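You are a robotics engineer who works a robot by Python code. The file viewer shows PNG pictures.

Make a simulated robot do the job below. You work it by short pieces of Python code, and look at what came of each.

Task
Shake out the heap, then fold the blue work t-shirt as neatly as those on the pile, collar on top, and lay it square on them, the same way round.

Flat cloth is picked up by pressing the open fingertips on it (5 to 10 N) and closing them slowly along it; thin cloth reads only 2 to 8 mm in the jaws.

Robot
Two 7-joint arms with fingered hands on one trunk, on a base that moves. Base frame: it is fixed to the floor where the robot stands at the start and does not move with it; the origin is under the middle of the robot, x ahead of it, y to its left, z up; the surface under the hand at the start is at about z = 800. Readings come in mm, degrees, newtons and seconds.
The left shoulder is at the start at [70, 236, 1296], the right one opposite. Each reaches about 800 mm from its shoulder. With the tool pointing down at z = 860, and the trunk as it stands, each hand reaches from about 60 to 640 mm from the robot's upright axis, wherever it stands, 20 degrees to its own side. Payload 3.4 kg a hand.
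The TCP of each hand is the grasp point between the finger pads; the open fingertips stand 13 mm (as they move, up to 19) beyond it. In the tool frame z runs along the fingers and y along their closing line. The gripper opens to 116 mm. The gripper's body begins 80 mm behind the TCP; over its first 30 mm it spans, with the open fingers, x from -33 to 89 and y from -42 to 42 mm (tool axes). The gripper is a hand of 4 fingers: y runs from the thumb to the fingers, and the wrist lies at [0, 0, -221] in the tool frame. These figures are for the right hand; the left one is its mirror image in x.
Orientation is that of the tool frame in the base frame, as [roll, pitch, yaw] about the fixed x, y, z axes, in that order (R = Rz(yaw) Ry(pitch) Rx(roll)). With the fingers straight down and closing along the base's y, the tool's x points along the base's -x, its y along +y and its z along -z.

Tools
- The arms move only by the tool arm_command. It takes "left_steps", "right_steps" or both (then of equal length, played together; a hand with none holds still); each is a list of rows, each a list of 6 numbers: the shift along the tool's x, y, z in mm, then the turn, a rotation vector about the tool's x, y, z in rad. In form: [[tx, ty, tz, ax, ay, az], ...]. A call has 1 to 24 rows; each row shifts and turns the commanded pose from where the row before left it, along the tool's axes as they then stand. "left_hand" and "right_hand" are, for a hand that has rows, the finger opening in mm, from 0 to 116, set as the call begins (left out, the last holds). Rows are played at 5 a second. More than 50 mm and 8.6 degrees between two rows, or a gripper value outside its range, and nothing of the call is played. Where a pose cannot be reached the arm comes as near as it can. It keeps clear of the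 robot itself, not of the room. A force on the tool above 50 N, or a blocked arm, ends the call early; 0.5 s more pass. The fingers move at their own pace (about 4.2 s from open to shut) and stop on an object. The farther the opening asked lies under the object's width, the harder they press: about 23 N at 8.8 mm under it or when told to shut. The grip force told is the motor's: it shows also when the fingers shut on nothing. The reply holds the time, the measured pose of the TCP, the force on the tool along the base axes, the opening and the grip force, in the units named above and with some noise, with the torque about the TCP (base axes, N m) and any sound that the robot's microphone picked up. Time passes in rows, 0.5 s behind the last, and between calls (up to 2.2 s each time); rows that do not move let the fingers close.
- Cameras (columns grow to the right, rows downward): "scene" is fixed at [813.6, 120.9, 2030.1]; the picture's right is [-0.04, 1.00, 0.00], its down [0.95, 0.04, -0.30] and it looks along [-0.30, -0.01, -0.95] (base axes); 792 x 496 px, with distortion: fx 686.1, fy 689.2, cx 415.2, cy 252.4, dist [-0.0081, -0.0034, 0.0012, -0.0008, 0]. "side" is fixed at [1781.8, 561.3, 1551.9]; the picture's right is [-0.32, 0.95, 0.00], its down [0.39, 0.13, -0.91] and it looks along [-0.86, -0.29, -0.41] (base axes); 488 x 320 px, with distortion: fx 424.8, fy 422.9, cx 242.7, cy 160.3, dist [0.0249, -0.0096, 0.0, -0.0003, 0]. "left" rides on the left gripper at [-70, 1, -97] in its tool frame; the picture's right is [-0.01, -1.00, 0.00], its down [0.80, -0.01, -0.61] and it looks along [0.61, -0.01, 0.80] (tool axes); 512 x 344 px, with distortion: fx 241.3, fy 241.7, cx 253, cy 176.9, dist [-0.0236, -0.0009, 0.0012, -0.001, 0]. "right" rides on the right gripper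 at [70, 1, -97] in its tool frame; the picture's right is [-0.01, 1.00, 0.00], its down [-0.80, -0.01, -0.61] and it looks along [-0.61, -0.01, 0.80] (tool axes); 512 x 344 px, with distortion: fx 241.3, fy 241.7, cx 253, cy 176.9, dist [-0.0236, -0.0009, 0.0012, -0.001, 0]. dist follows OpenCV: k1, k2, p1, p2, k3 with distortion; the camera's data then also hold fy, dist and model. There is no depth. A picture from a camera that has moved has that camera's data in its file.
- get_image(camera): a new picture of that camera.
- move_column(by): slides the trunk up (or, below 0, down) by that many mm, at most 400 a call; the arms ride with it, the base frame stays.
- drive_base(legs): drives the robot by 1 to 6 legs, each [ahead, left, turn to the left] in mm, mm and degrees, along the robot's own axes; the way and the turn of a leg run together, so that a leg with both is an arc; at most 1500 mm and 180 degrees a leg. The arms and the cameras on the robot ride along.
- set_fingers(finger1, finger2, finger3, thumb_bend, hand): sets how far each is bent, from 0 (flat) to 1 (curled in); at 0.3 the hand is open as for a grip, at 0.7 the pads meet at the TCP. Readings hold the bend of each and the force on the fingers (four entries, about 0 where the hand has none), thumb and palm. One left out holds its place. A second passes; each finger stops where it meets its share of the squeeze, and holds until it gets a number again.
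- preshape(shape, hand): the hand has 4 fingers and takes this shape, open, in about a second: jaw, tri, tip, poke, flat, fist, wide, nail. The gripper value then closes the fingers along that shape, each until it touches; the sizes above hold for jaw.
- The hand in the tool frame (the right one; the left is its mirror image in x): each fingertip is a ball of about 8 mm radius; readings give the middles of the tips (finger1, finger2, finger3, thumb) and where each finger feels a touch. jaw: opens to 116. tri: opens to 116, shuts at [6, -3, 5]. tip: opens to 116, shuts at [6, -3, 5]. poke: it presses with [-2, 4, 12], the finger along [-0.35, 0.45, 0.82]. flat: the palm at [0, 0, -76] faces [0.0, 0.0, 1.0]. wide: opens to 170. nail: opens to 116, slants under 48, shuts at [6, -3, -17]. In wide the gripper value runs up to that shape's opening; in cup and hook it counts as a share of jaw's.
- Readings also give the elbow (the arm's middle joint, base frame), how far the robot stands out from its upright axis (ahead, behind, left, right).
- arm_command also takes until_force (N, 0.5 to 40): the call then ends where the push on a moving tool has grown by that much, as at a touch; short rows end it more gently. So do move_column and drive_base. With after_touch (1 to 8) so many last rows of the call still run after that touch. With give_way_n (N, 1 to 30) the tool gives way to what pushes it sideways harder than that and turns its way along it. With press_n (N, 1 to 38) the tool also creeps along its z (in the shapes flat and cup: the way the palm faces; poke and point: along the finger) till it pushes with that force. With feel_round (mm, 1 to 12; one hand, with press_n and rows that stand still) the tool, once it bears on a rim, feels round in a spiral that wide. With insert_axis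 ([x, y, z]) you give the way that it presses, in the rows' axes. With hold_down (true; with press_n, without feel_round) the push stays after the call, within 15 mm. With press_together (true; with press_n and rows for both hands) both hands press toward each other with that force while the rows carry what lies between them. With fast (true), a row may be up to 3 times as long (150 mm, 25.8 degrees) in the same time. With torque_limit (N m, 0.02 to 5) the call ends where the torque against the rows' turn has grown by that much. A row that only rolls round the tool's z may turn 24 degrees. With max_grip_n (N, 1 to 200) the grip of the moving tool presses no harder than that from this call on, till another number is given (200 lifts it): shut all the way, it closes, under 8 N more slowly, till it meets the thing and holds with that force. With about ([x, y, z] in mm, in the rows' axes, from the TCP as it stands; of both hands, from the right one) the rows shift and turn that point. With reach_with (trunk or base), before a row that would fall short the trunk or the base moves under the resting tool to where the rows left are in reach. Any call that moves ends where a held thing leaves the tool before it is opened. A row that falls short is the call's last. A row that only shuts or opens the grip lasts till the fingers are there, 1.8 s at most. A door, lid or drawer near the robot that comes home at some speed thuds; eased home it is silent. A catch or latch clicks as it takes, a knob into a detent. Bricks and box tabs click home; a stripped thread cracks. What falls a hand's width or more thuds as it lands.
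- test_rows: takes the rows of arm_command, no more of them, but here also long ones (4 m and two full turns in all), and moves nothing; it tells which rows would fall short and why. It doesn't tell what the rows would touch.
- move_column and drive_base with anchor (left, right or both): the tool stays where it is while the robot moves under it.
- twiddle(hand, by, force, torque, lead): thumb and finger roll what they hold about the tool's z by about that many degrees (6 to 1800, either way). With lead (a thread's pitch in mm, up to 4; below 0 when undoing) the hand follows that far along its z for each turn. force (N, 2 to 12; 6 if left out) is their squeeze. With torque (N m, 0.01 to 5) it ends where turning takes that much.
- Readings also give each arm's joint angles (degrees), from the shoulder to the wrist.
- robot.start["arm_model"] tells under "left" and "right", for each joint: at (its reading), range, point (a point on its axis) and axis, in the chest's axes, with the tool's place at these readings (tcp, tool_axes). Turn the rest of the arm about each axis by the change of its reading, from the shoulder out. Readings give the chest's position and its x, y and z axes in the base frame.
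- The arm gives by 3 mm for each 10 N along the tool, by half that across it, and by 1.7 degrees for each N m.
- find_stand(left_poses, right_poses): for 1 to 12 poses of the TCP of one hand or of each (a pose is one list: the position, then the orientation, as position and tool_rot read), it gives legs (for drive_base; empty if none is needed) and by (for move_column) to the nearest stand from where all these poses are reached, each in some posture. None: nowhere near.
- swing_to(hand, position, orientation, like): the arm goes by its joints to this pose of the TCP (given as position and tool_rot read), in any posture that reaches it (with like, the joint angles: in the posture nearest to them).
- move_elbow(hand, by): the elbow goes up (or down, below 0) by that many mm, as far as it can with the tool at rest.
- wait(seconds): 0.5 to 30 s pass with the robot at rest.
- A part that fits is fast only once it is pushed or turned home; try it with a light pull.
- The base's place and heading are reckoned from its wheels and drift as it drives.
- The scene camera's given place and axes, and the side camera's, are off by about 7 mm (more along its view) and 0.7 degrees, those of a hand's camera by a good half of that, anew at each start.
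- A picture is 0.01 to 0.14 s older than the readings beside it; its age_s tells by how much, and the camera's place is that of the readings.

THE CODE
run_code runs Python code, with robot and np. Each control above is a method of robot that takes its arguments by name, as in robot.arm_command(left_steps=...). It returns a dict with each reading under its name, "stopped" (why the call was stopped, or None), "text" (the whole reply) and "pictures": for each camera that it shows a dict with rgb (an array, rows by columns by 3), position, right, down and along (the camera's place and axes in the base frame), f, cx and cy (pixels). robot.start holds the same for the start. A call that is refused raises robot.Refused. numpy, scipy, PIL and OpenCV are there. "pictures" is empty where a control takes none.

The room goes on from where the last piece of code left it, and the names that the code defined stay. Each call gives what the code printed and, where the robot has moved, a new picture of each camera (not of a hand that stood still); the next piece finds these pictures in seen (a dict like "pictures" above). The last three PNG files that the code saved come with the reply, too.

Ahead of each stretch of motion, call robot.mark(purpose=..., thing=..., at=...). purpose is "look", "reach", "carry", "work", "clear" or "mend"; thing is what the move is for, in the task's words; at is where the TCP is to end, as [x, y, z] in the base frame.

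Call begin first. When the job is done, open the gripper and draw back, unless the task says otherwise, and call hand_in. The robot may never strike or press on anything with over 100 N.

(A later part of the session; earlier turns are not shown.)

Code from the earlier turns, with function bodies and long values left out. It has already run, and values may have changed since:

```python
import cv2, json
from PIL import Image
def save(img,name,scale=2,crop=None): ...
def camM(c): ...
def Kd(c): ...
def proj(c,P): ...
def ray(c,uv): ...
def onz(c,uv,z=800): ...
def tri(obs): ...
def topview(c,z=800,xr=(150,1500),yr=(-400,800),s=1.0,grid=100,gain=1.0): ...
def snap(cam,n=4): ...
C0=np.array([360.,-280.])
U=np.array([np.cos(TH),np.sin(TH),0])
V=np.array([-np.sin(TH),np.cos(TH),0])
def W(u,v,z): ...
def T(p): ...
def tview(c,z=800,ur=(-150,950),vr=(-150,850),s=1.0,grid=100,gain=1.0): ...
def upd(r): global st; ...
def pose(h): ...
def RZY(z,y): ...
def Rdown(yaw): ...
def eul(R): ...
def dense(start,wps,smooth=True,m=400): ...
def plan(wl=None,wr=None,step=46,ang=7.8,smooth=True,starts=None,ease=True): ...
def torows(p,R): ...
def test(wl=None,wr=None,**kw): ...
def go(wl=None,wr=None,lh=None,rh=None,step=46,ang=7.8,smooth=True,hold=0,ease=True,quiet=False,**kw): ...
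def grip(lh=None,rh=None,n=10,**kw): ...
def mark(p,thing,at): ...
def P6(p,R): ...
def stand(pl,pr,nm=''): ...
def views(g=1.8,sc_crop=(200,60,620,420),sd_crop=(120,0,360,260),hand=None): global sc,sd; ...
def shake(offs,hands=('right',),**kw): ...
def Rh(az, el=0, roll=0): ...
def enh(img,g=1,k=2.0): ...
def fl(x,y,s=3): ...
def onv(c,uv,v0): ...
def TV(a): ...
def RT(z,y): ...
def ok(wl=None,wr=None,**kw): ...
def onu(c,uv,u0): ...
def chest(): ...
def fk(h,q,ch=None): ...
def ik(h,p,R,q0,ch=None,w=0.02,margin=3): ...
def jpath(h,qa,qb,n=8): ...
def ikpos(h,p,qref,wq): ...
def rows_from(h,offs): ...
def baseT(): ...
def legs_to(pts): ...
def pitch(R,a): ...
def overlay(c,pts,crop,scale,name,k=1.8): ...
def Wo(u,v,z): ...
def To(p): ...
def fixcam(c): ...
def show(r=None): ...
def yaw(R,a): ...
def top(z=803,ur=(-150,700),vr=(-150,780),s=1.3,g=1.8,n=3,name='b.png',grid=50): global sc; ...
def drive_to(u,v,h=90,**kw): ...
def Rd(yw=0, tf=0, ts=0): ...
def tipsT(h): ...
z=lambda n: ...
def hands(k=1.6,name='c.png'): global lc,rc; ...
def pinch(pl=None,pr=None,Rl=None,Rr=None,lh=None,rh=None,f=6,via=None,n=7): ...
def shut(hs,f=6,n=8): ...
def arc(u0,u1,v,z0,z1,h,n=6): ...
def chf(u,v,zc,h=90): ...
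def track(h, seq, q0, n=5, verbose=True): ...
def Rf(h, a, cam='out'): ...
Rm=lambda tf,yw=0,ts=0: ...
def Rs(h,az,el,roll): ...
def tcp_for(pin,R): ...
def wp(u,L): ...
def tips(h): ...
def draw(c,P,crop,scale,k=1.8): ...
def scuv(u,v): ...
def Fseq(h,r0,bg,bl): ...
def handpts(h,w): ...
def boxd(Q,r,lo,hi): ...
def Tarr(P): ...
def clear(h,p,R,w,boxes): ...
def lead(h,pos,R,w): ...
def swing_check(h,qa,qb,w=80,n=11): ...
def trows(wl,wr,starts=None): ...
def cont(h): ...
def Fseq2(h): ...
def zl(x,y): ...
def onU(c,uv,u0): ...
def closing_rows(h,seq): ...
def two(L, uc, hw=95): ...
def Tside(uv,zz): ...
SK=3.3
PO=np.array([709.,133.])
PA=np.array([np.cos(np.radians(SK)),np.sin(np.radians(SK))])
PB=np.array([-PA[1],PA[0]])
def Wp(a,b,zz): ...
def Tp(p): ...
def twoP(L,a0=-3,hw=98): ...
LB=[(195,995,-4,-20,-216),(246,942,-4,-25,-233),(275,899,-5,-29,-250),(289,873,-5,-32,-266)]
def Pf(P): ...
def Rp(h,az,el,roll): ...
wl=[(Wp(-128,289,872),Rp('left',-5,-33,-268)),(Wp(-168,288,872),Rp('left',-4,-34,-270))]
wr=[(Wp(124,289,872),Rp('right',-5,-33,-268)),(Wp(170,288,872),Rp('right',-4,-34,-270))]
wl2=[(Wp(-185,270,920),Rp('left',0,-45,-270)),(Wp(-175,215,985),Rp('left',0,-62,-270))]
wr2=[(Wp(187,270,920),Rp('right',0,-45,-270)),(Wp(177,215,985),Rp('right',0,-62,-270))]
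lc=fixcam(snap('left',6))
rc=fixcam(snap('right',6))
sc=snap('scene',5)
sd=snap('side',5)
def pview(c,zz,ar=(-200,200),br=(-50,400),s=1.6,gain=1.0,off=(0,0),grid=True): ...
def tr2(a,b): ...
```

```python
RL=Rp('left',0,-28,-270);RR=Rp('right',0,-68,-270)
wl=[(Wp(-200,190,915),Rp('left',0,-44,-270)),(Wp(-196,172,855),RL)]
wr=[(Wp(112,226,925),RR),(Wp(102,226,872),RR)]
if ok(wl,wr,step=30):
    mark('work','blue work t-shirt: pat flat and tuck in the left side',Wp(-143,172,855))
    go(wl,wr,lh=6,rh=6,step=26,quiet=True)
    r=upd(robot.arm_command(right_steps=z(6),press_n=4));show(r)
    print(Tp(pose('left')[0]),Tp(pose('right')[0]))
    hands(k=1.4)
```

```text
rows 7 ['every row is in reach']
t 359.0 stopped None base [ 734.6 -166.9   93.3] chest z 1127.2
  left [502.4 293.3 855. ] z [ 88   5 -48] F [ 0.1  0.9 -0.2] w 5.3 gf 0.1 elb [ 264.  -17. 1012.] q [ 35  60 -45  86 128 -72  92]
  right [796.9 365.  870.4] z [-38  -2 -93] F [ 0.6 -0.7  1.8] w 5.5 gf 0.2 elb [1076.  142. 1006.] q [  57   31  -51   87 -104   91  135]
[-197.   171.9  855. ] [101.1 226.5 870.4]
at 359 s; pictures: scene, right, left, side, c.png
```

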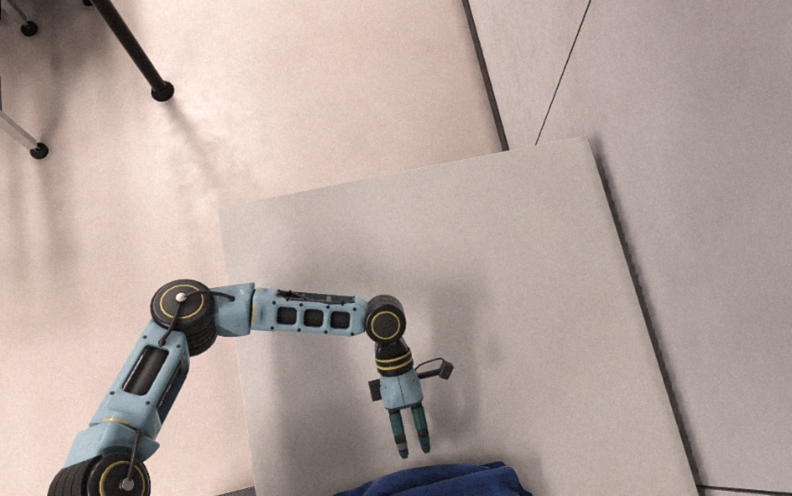

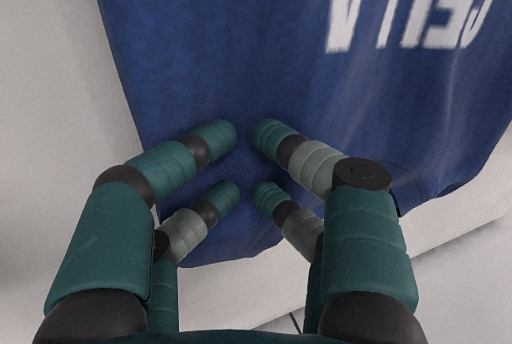

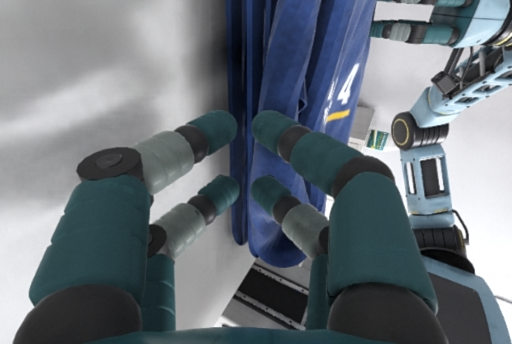

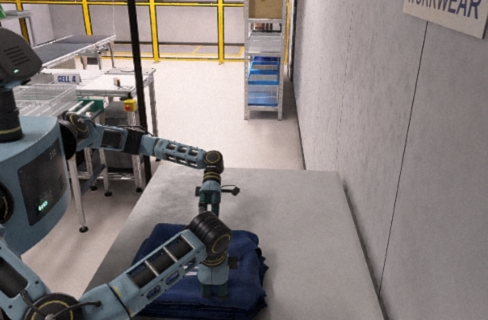

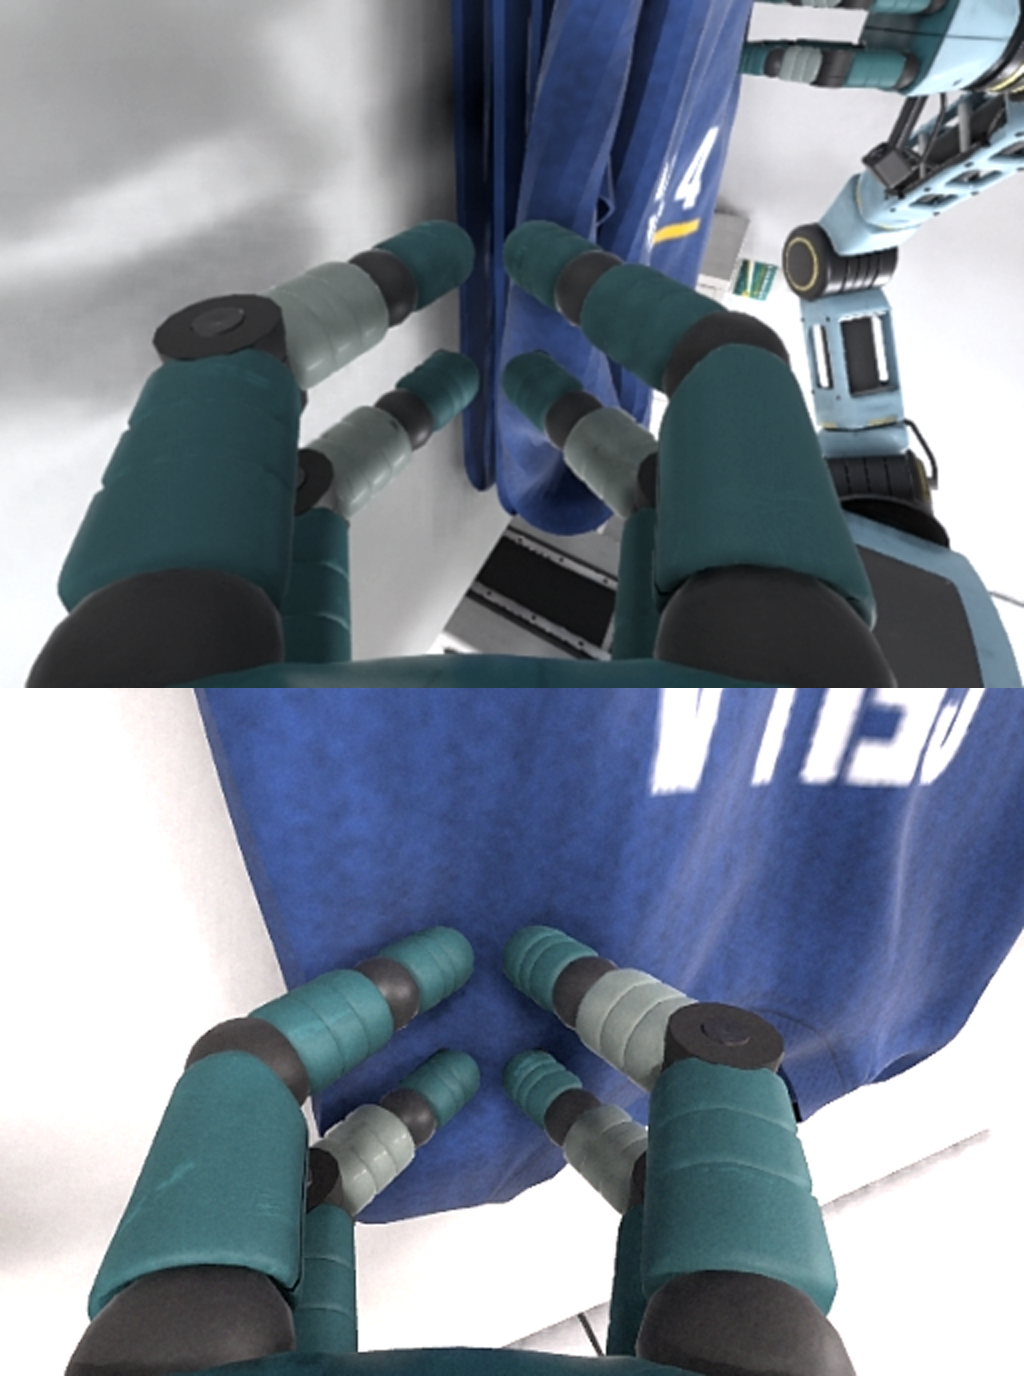

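```python
def onA(c,uv,a0):
    v=ray(c,np.array([uv],float))[0];o=Pf(c['position']);d=Pf(c['position']+v*1000)-o;t=(a0-o[0])/d[0];return np.round(o+t*d)
for nm,uv,a0 in (('shelf edge',(253,165),-165),('shelf edge',(258,108),-164),('shelf edge',(268,50),-156),('shelf edge',(250,235),-158),('shelf top',(296,105),-145),('pile layers',(228,60),-140),('pile layers',(243,60),-138),('pile layers',(255,60),-137),('pile layers',(262,25),-137),('top half edge',(308,80),-133),('top half edge',(325,50),-128),('fold corner top',(306,258),-135),('fold corner',(285,267),-138)):
    print(nm,onA(lc,uv,a0))
save(enh(lc['rgb'],1,1.3).transpose(1,0,2)[::-1],'a.png',4,(0,120,300,310))
```

```text
shelf edge [-165.  150.  838.]
shelf edge [-164.  190.  840.]
shelf edge [-156.  218.  841.]
shelf edge [-158.   67.  832.]
shelf top [-145.  188.  856.]
pile layers [-140.  207.  805.]
pile layers [-138.  208.  816.]
pile layers [-137.  208.  824.]
pile layers [-137.  228.  828.]
top half edge [-133.  200.  858.]
top half edge [-128.  217.  864.]
fold corner top [-135.   37.  882.]
fold corner [-138.   12.  864.]
at 359 s; pictures: a.png
```

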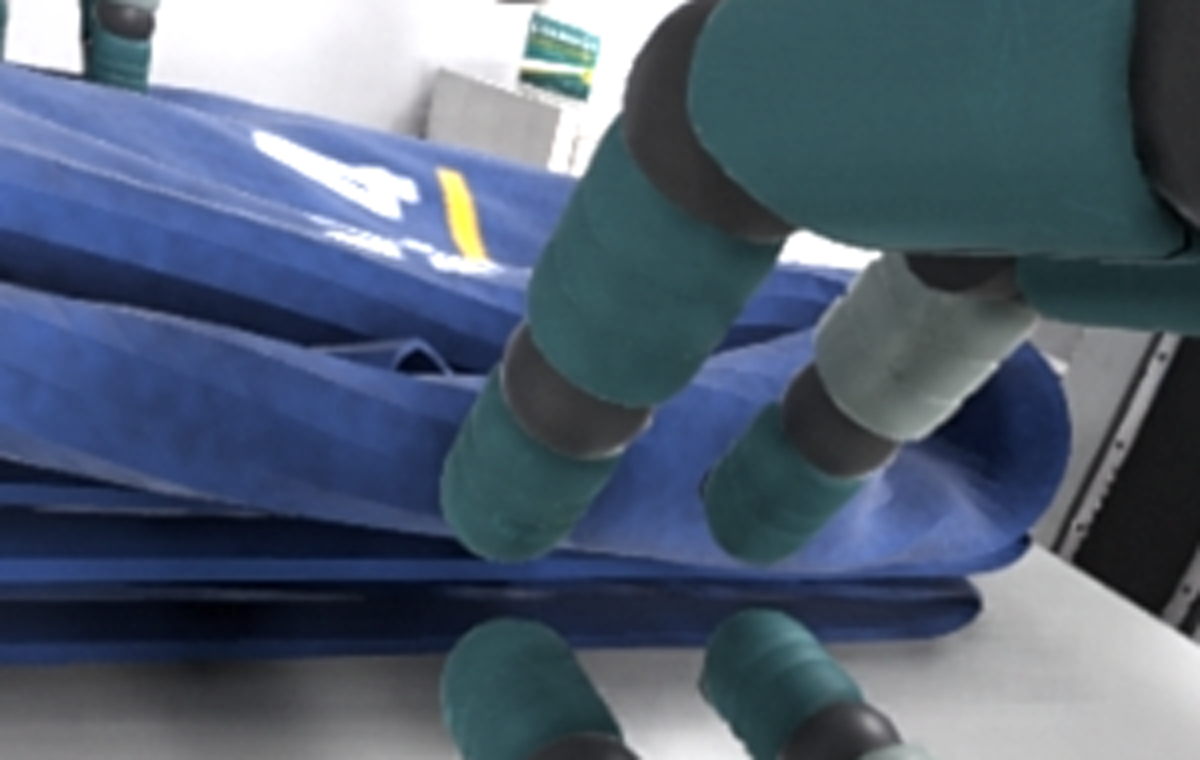

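```python
wl=[(Wp(-142,170,854),RL)]
if ok(wl,None,step=12):
    go(wl,None,step=12)
    wl=[(Wp(-180,160,856),RL),(Wp(-192,100,855),RL),(Wp(-186,88,854),RL)]
    wr=[(Wp(106,220,905),RR),(Wp(108,70,905),RR),(Wp(102,48,866),RR)]
    if ok(wl,wr,step=30):
        go(wl,wr,step=28)
        hands(k=1.4)
        top(g=2.3,n=2,ur=(400,680),vr=(50,600),s=2.2,z=845)
```

```text
rows 6 ['every row is in reach']
t 361.1 stopped None base [ 734.5 -166.9   93.3] chest z 1127.2
  left [556.  294.2 854.5] z [ 88   5 -47] F [-2.6  1.3  0.7] w 5.3 gf 0.1 elb [ 274.   -8. 1000.] q [ 35  56 -46  92 124 -66  97]
  right [796.7 365.  870.4] z [-38  -2 -93] F [ 1.  -0.7  1.5] w 5.1 gf 0.1 elb [1076.  142. 1006.] q [  57   31  -51   87 -104   91  135]
rows 9 ['every row is in reach']
t 363.6 stopped None base [ 734.6 -166.9   93.3] chest z 1128.4
  left [520.6 210.2 854. ] z [ 88   6 -47] F [-0.   1.6 -0.2] w 5.3 gf 0.1 elb [ 232.  -77. 1058.] q [ 19  77 -42 108 138 -58  86]
  right [808.6 186.9 866.2] z [-37  -2 -93] F [1.1 1.3 3.5] w 5.5 gf 0.1 elb [1158.   66.  994.] q [  39   51  -50  133 -106   87  158]
at 365 s; pictures: scene, right, left, side, c.png, b.png
```

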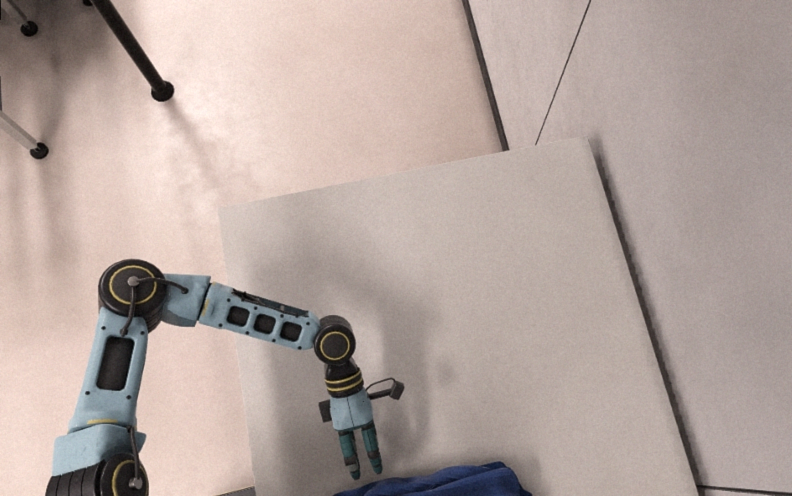

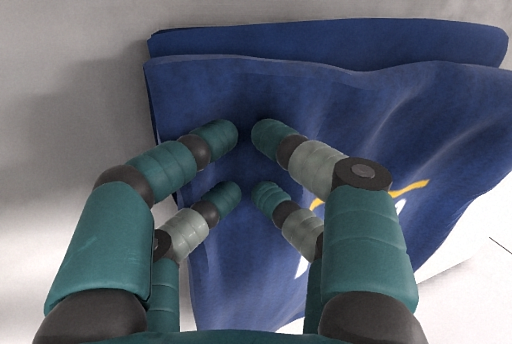

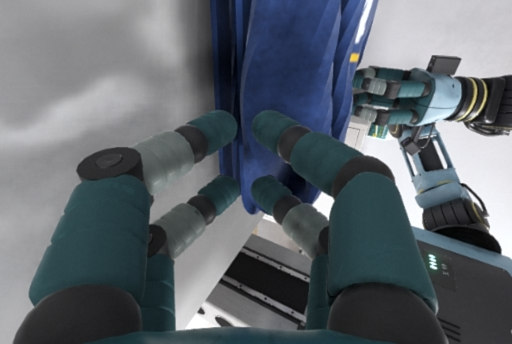

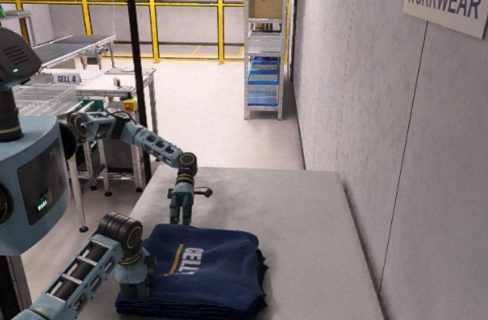

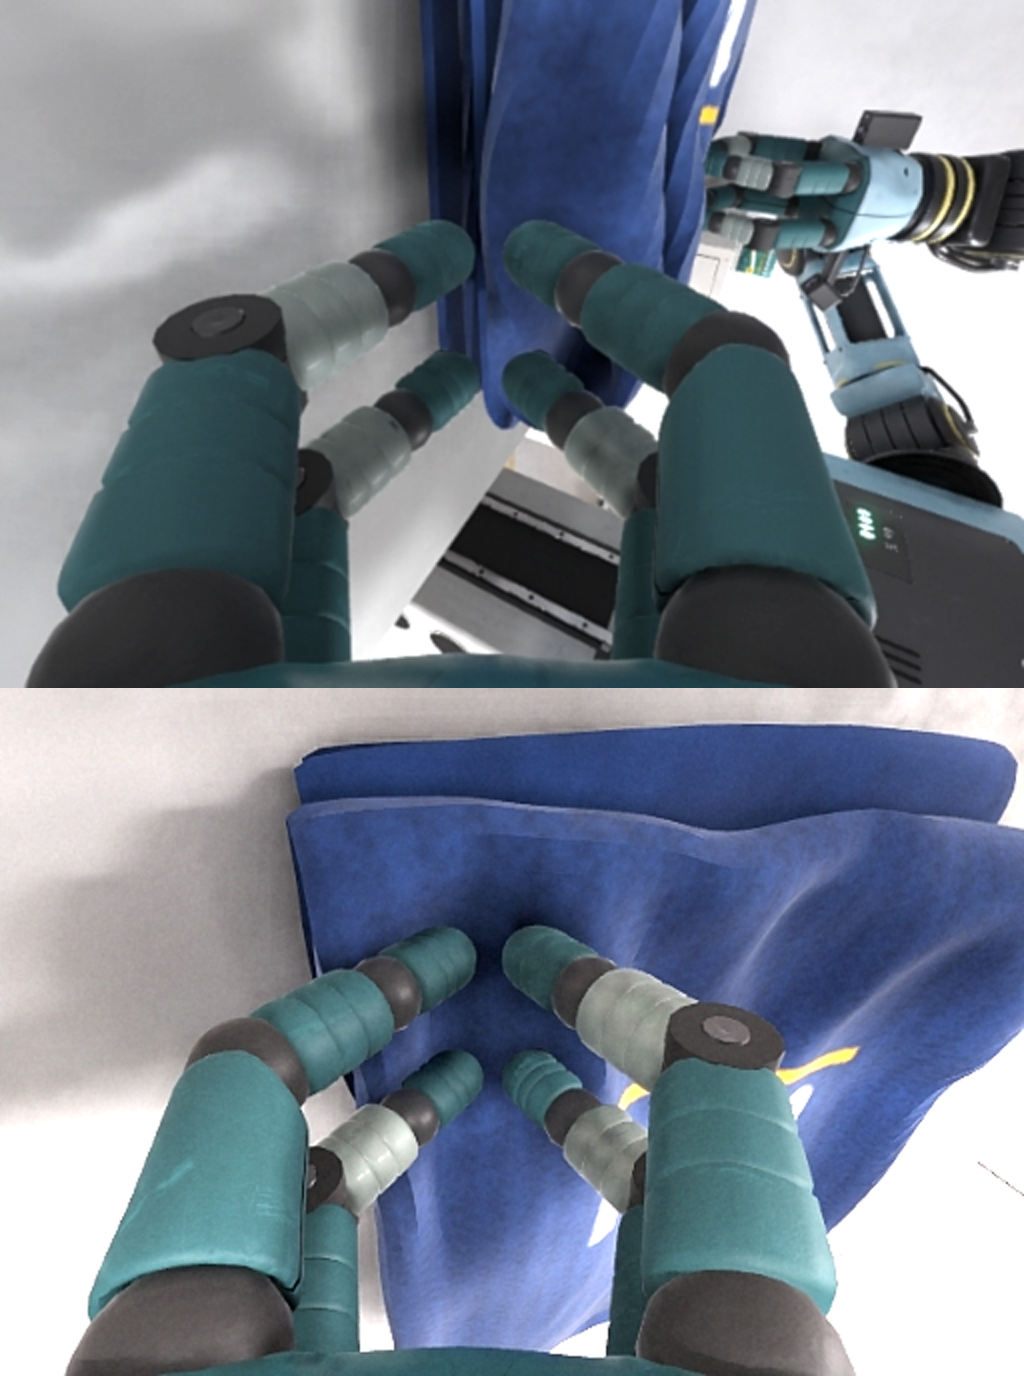

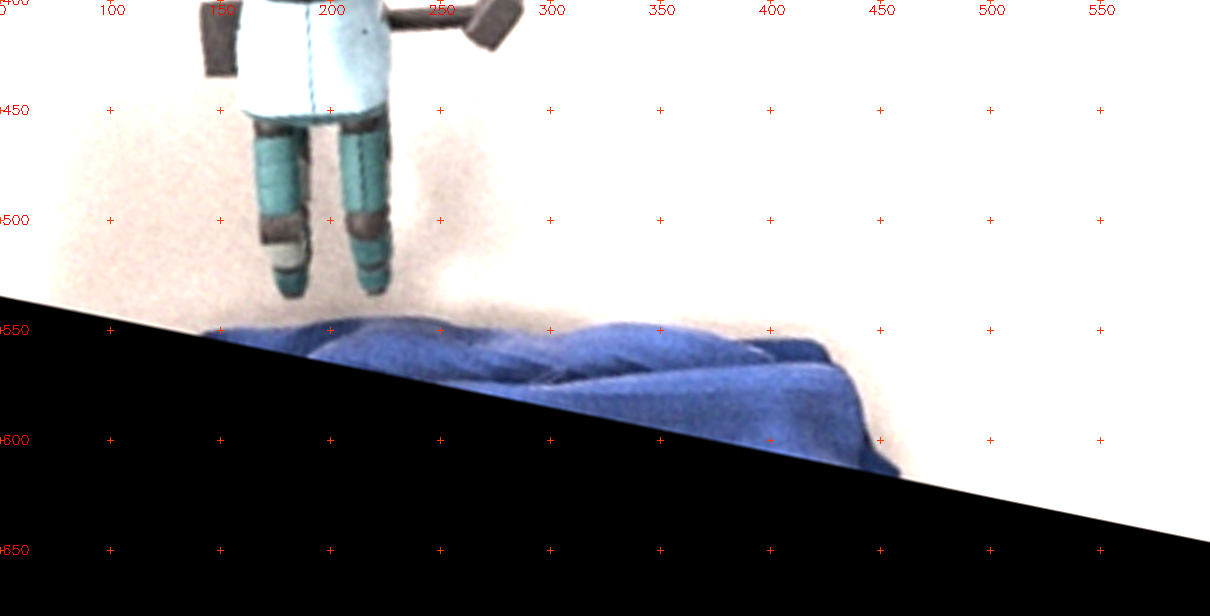

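```python
for nm,uv,zs in (('packet R corner',(145,63),(845,852)),('packet',(225,55),(845,852)),('packet mid',(365,71),(848,856)),('packet',(440,61),(848,856)),('packet',(510,71),(850,860)),('pile R corner',(150,38),(822,830)),('pile mid',(365,20),(822,830)),('pile L corner',(505,32),(822,830))):
    print(nm,[Pf(onz(rc,np.array([uv],float),zz)[0]) for zz in zs])
wl=[(Wp(-140,88,854),RL)]
if ok(wl,None,step=12):
    go(wl,None,step=12)
    hands(k=1.4)
    top(g=2.3,n=2,ur=(400,680),vr=(50,600),s=2.2,z=845)
    sd=snap('side',4);save(enh(sd['rgb'],1,1.8),'a.png',7,(100,190,290,320))
```

```text
packet R corner [array([139.3,  -0.7, 845. ]), array([139.2,  -2.1, 852. ])]
packet [array([106.4,  -1.1, 845. ]), array([108.4,  -2.4, 852. ])]
packet mid [array([ 27.9,  11.6, 848. ]), array([ 36. ,   9.1, 856. ])]
packet [array([-32.3,  10.4, 848. ]), array([-19.8,   7.9, 856. ])]
packet [array([-118.3,   22.2,  850. ]), array([-94.2,  18. , 860. ])]
pile R corner [array([135. ,  -6.5, 822. ]), array([135.1,  -7.5, 830. ])]
pile mid [array([ 11.8, -10.3, 822. ]), array([ 19.3, -11. , 830. ])]
pile L corner [array([-142.4,   -0.6,  822. ]), array([-125.7,   -1.9,  830. ])]
rows 5 ['every row is in reach']
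t 366.2 stopped None base [ 734.5 -166.9   93.3] chest z 1128.4
  left [561.4 212.9 854.5] z [ 88   5 -47] F [-4.6  1.   0.8] w 5.5 gf 0.0 elb [ 240.  -66. 1039.] q [ 22  72 -44 111 130 -54  94]
  right [807.9 186.6 866.4] z [-37  -2 -93] F [1.6 0.5 4.2] w 5.5 gf 0.1 elb [1158.   66.  994.] q [  39   51  -50  133 -106   87  158]
at 366 s; pictures: scene, left, side, c.png, b.png, a.png
```

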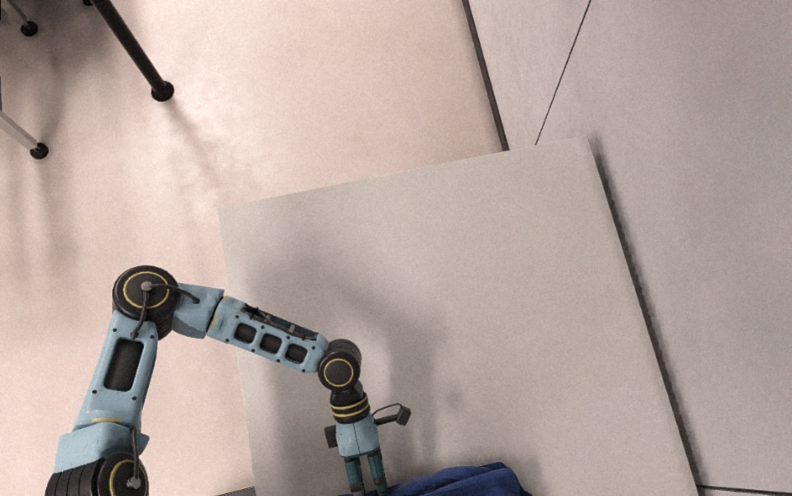

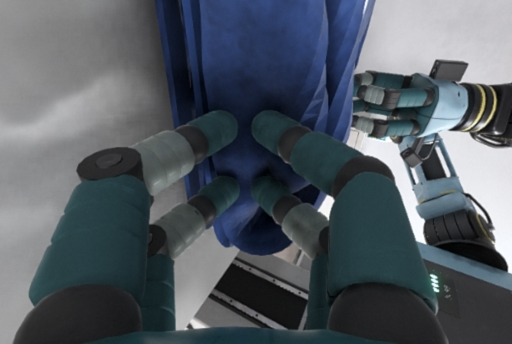

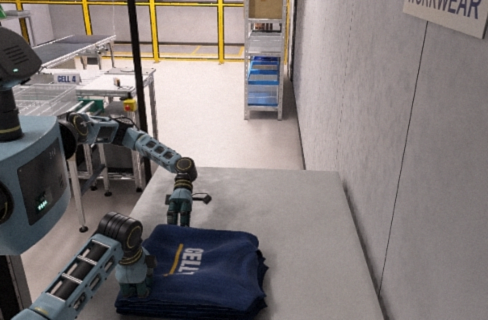

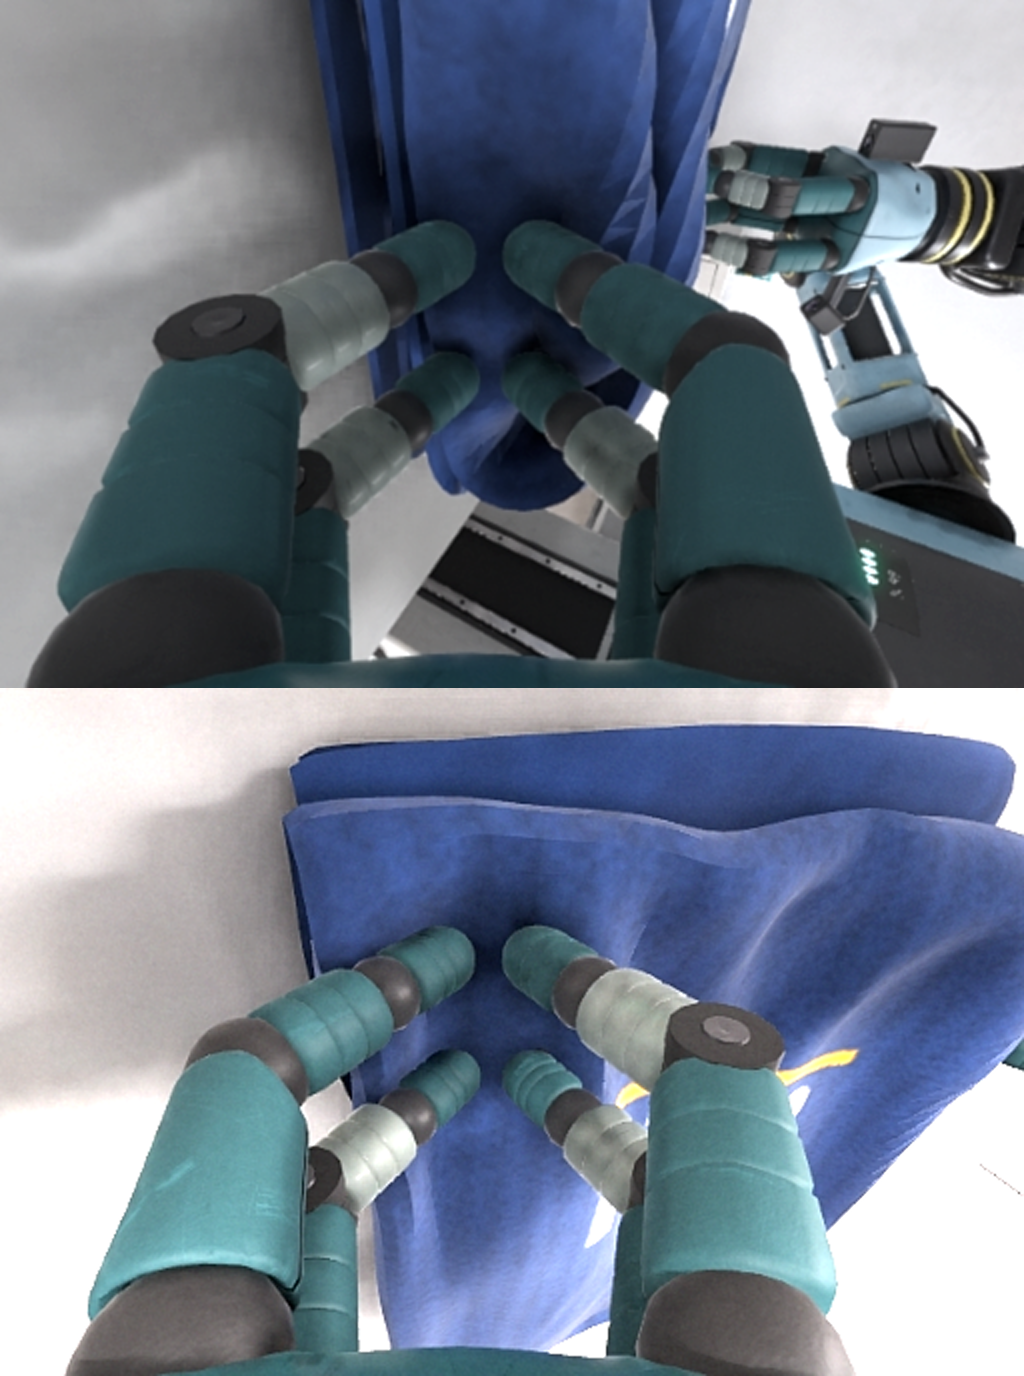

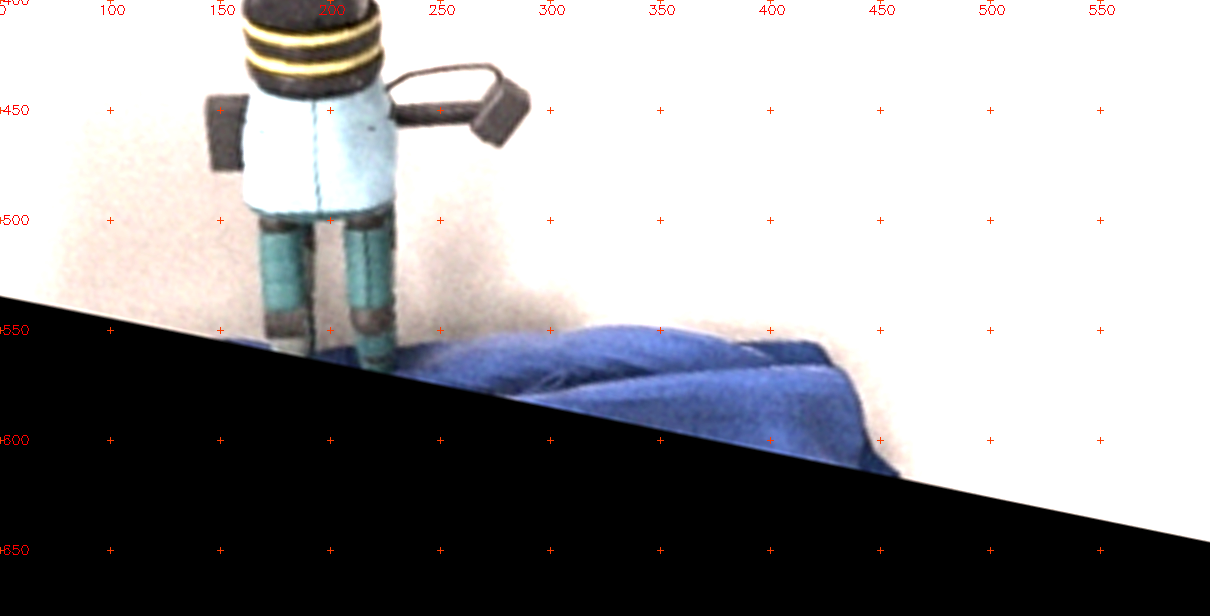

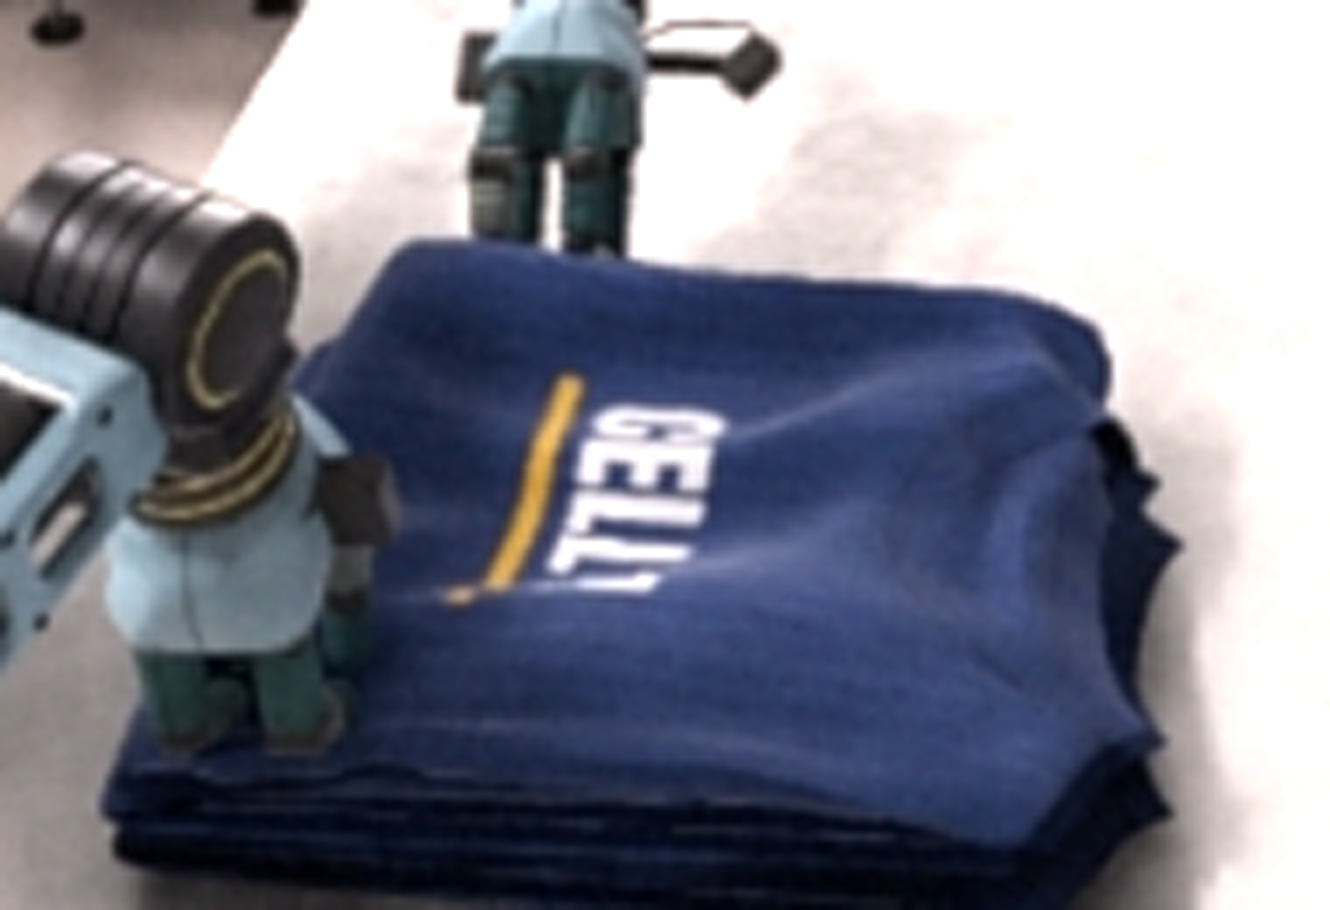

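```python
RLd=Rp('left',0,-66,-270)
wl=[(Wp(-168,80,872),Rp('left',0,-36,-270)),(Wp(-150,52,915),Rp('left',0,-54,-270)),(Wp(-118,42,905),RLd),(Wp(-106,40,864),RLd)]
wr=[(Wp(104,48,885),RR),(Wp(75,45,903),RR),(Wp(32,40,895),RR),(Wp(26,40,863),RR)]
if ok(wl,wr,step=24):
    mark('work','blue work t-shirt: pat flat',Wp(-106,40,864))
    go(wl,wr,step=22,hold=2)
    hands(k=1.4)
    sd=snap('side',4);save(enh(sd['rgb'],1,1.8),'a.png',7,(100,190,290,320))
```

```text
rows 9 ['every row is in reach']
t 369.4 stopped None base [ 734.6 -166.9   93.3] chest z 1128.4
  left [603.2 166.4 864.4] z [ 41   2 -91] F [-0.5  0.   4.5] w 7.7 gf 0.1 elb [ 262.   -8. 1025.] q [ 41  61 -53 135  80 -78 154]
  right [733.6 174.7 862.4] z [-38  -2 -93] F [ 0.7 -1.   0.4] w 6.6 gf 0.0 elb [1097.  104.  970.] q [  44   36  -58  128 -114   90  168]
at 369 s; pictures: scene, right, left, side, c.png, a.png
```

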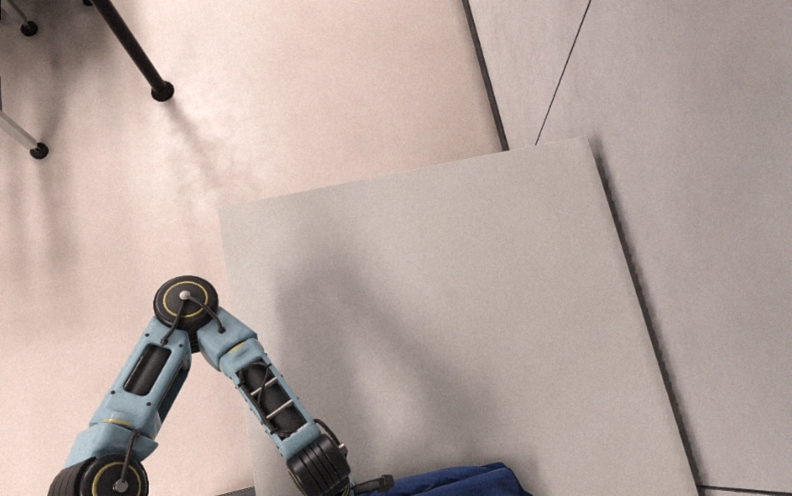

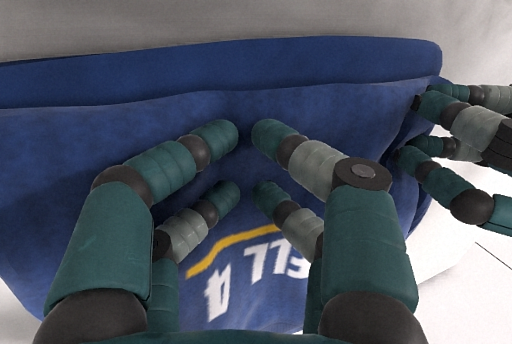

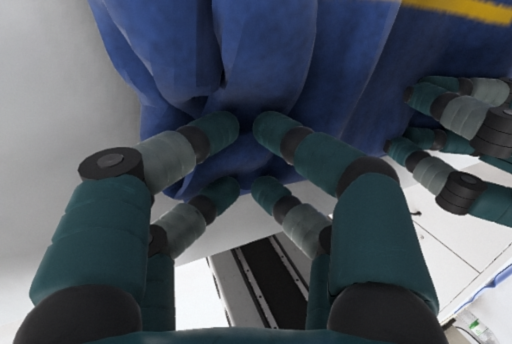

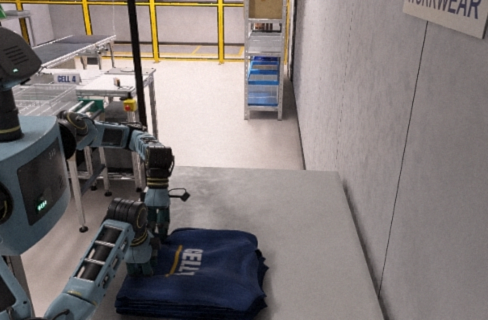

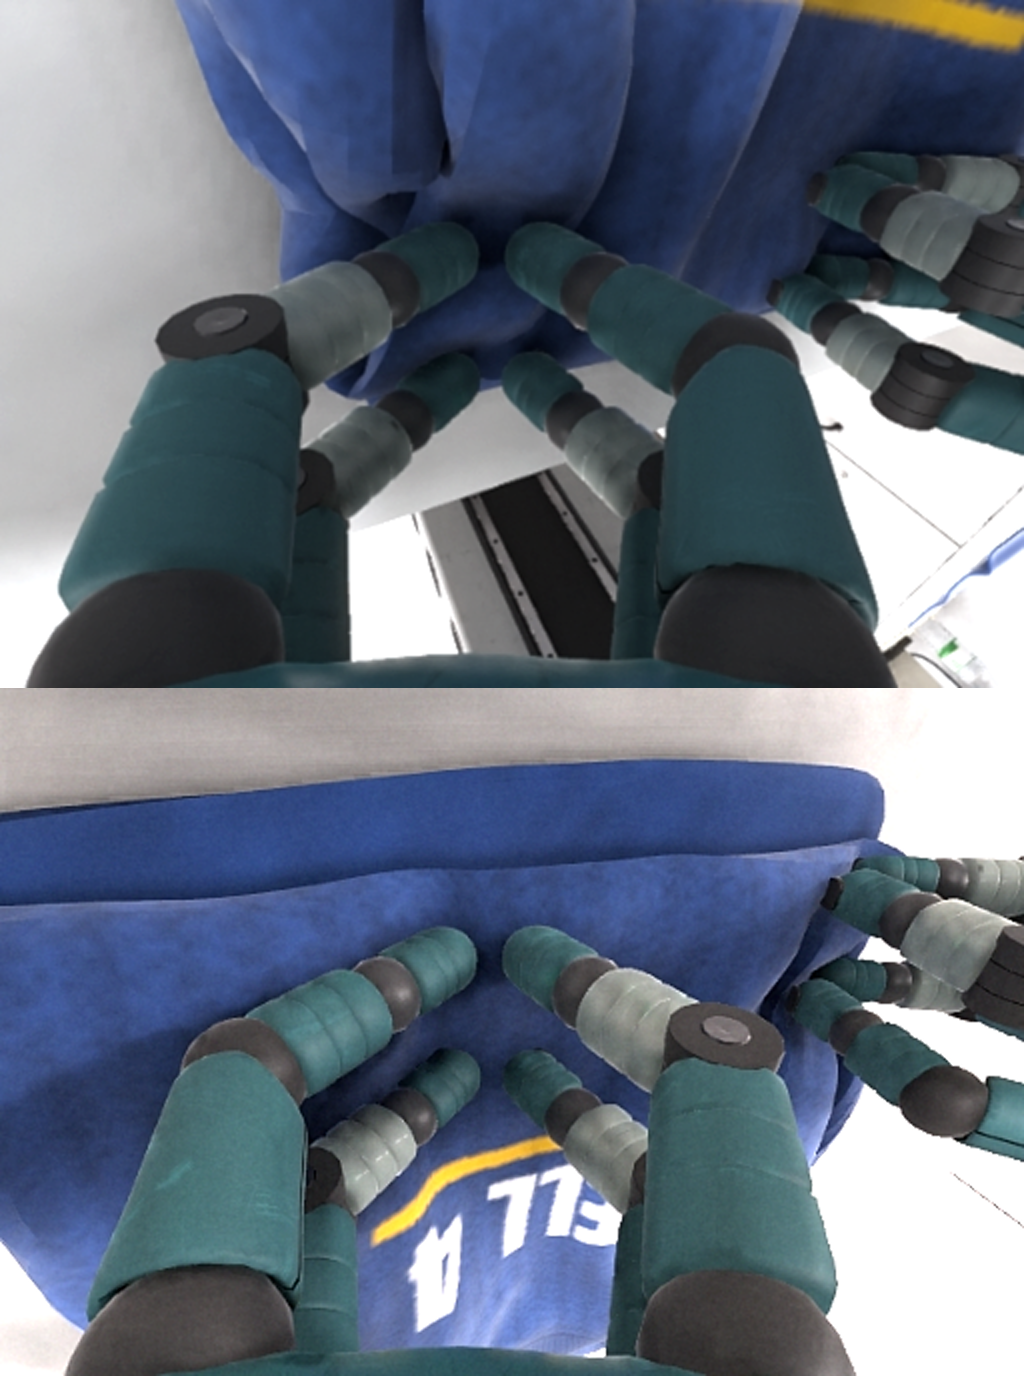

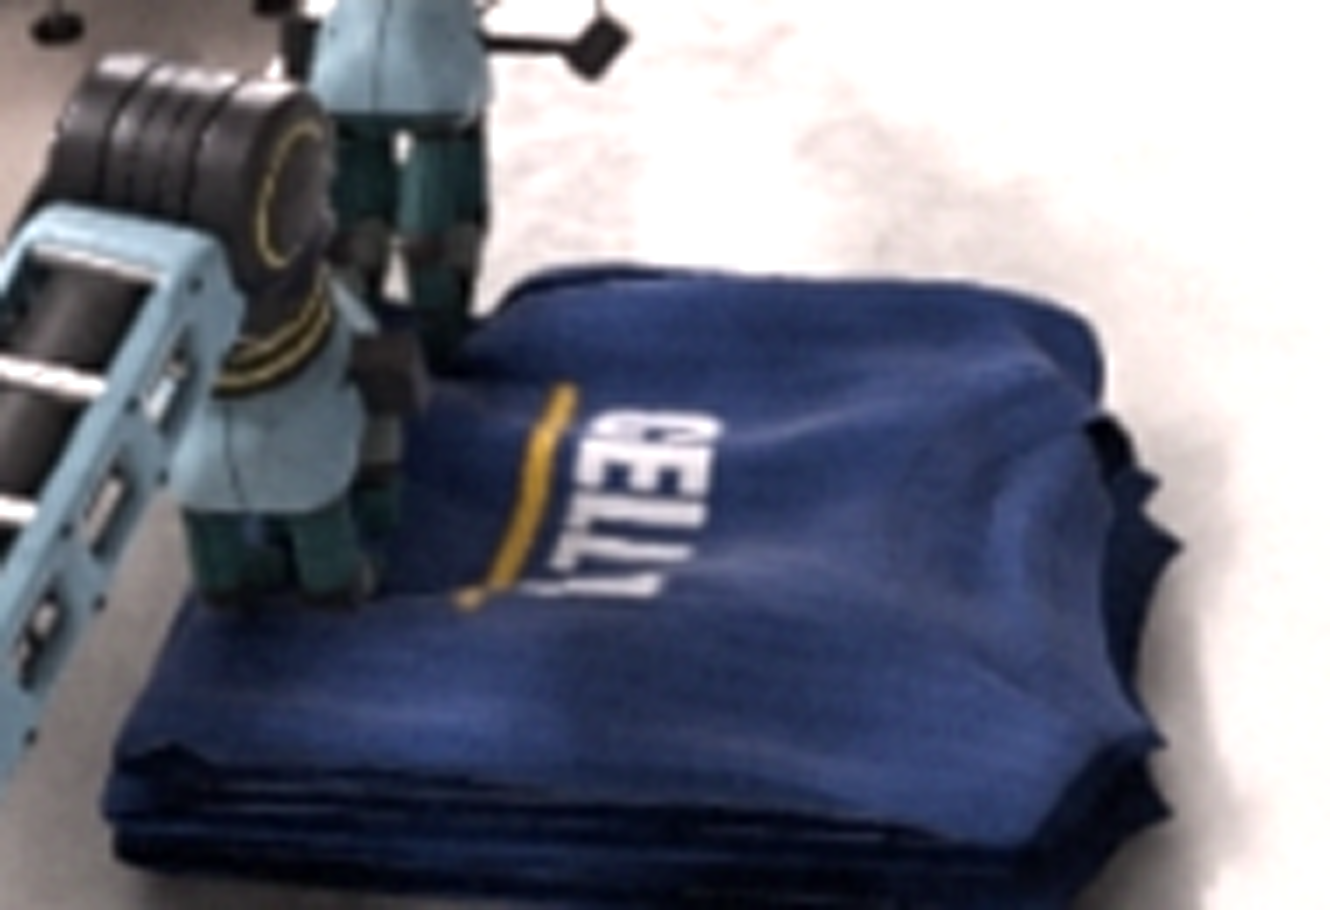

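```python
wl=[(Wp(-110,44,888),RLd),(Wp(-124,85,908),RLd),(Wp(-130,122,900),RLd),(Wp(-113,125,864),RLd)]
wr=[(Wp(28,44,885),RR),(Wp(48,90,902),RR),(Wp(64,132,894),RR),(Wp(62,135,861),RR)]
if ok(wl,wr,step=24):
    mark('work','blue work t-shirt: pat flat',Wp(-113,125,864))
    go(wl,wr,step=22,hold=2)
    hands(k=1.4)
    sd=snap('side',4);save(enh(sd['rgb'],1,1.8),'a.png',7,(100,190,290,320))
```

```text
rows 8 ['every row is in reach']
t 372.3 stopped None base [ 734.6 -166.9   93.3] chest z 1127.9
  left [589.1 251.6 863.3] z [ 40   3 -92] F [-1.6  0.5  3.7] w 4.6 gf 0.0 elb [ 288.   32. 1017.] q [ 49  52 -54 116  82 -82 144]
  right [763.4 271.3 863.4] z [-38  -2 -93] F [ 1.9 -0.9  7.6] w 6.2 gf 0.2 elb [1095.  118.  986.] q [  49   35  -54  110 -107   89  151]
at 372 s; pictures: scene, right, left, side, c.png, a.png
```

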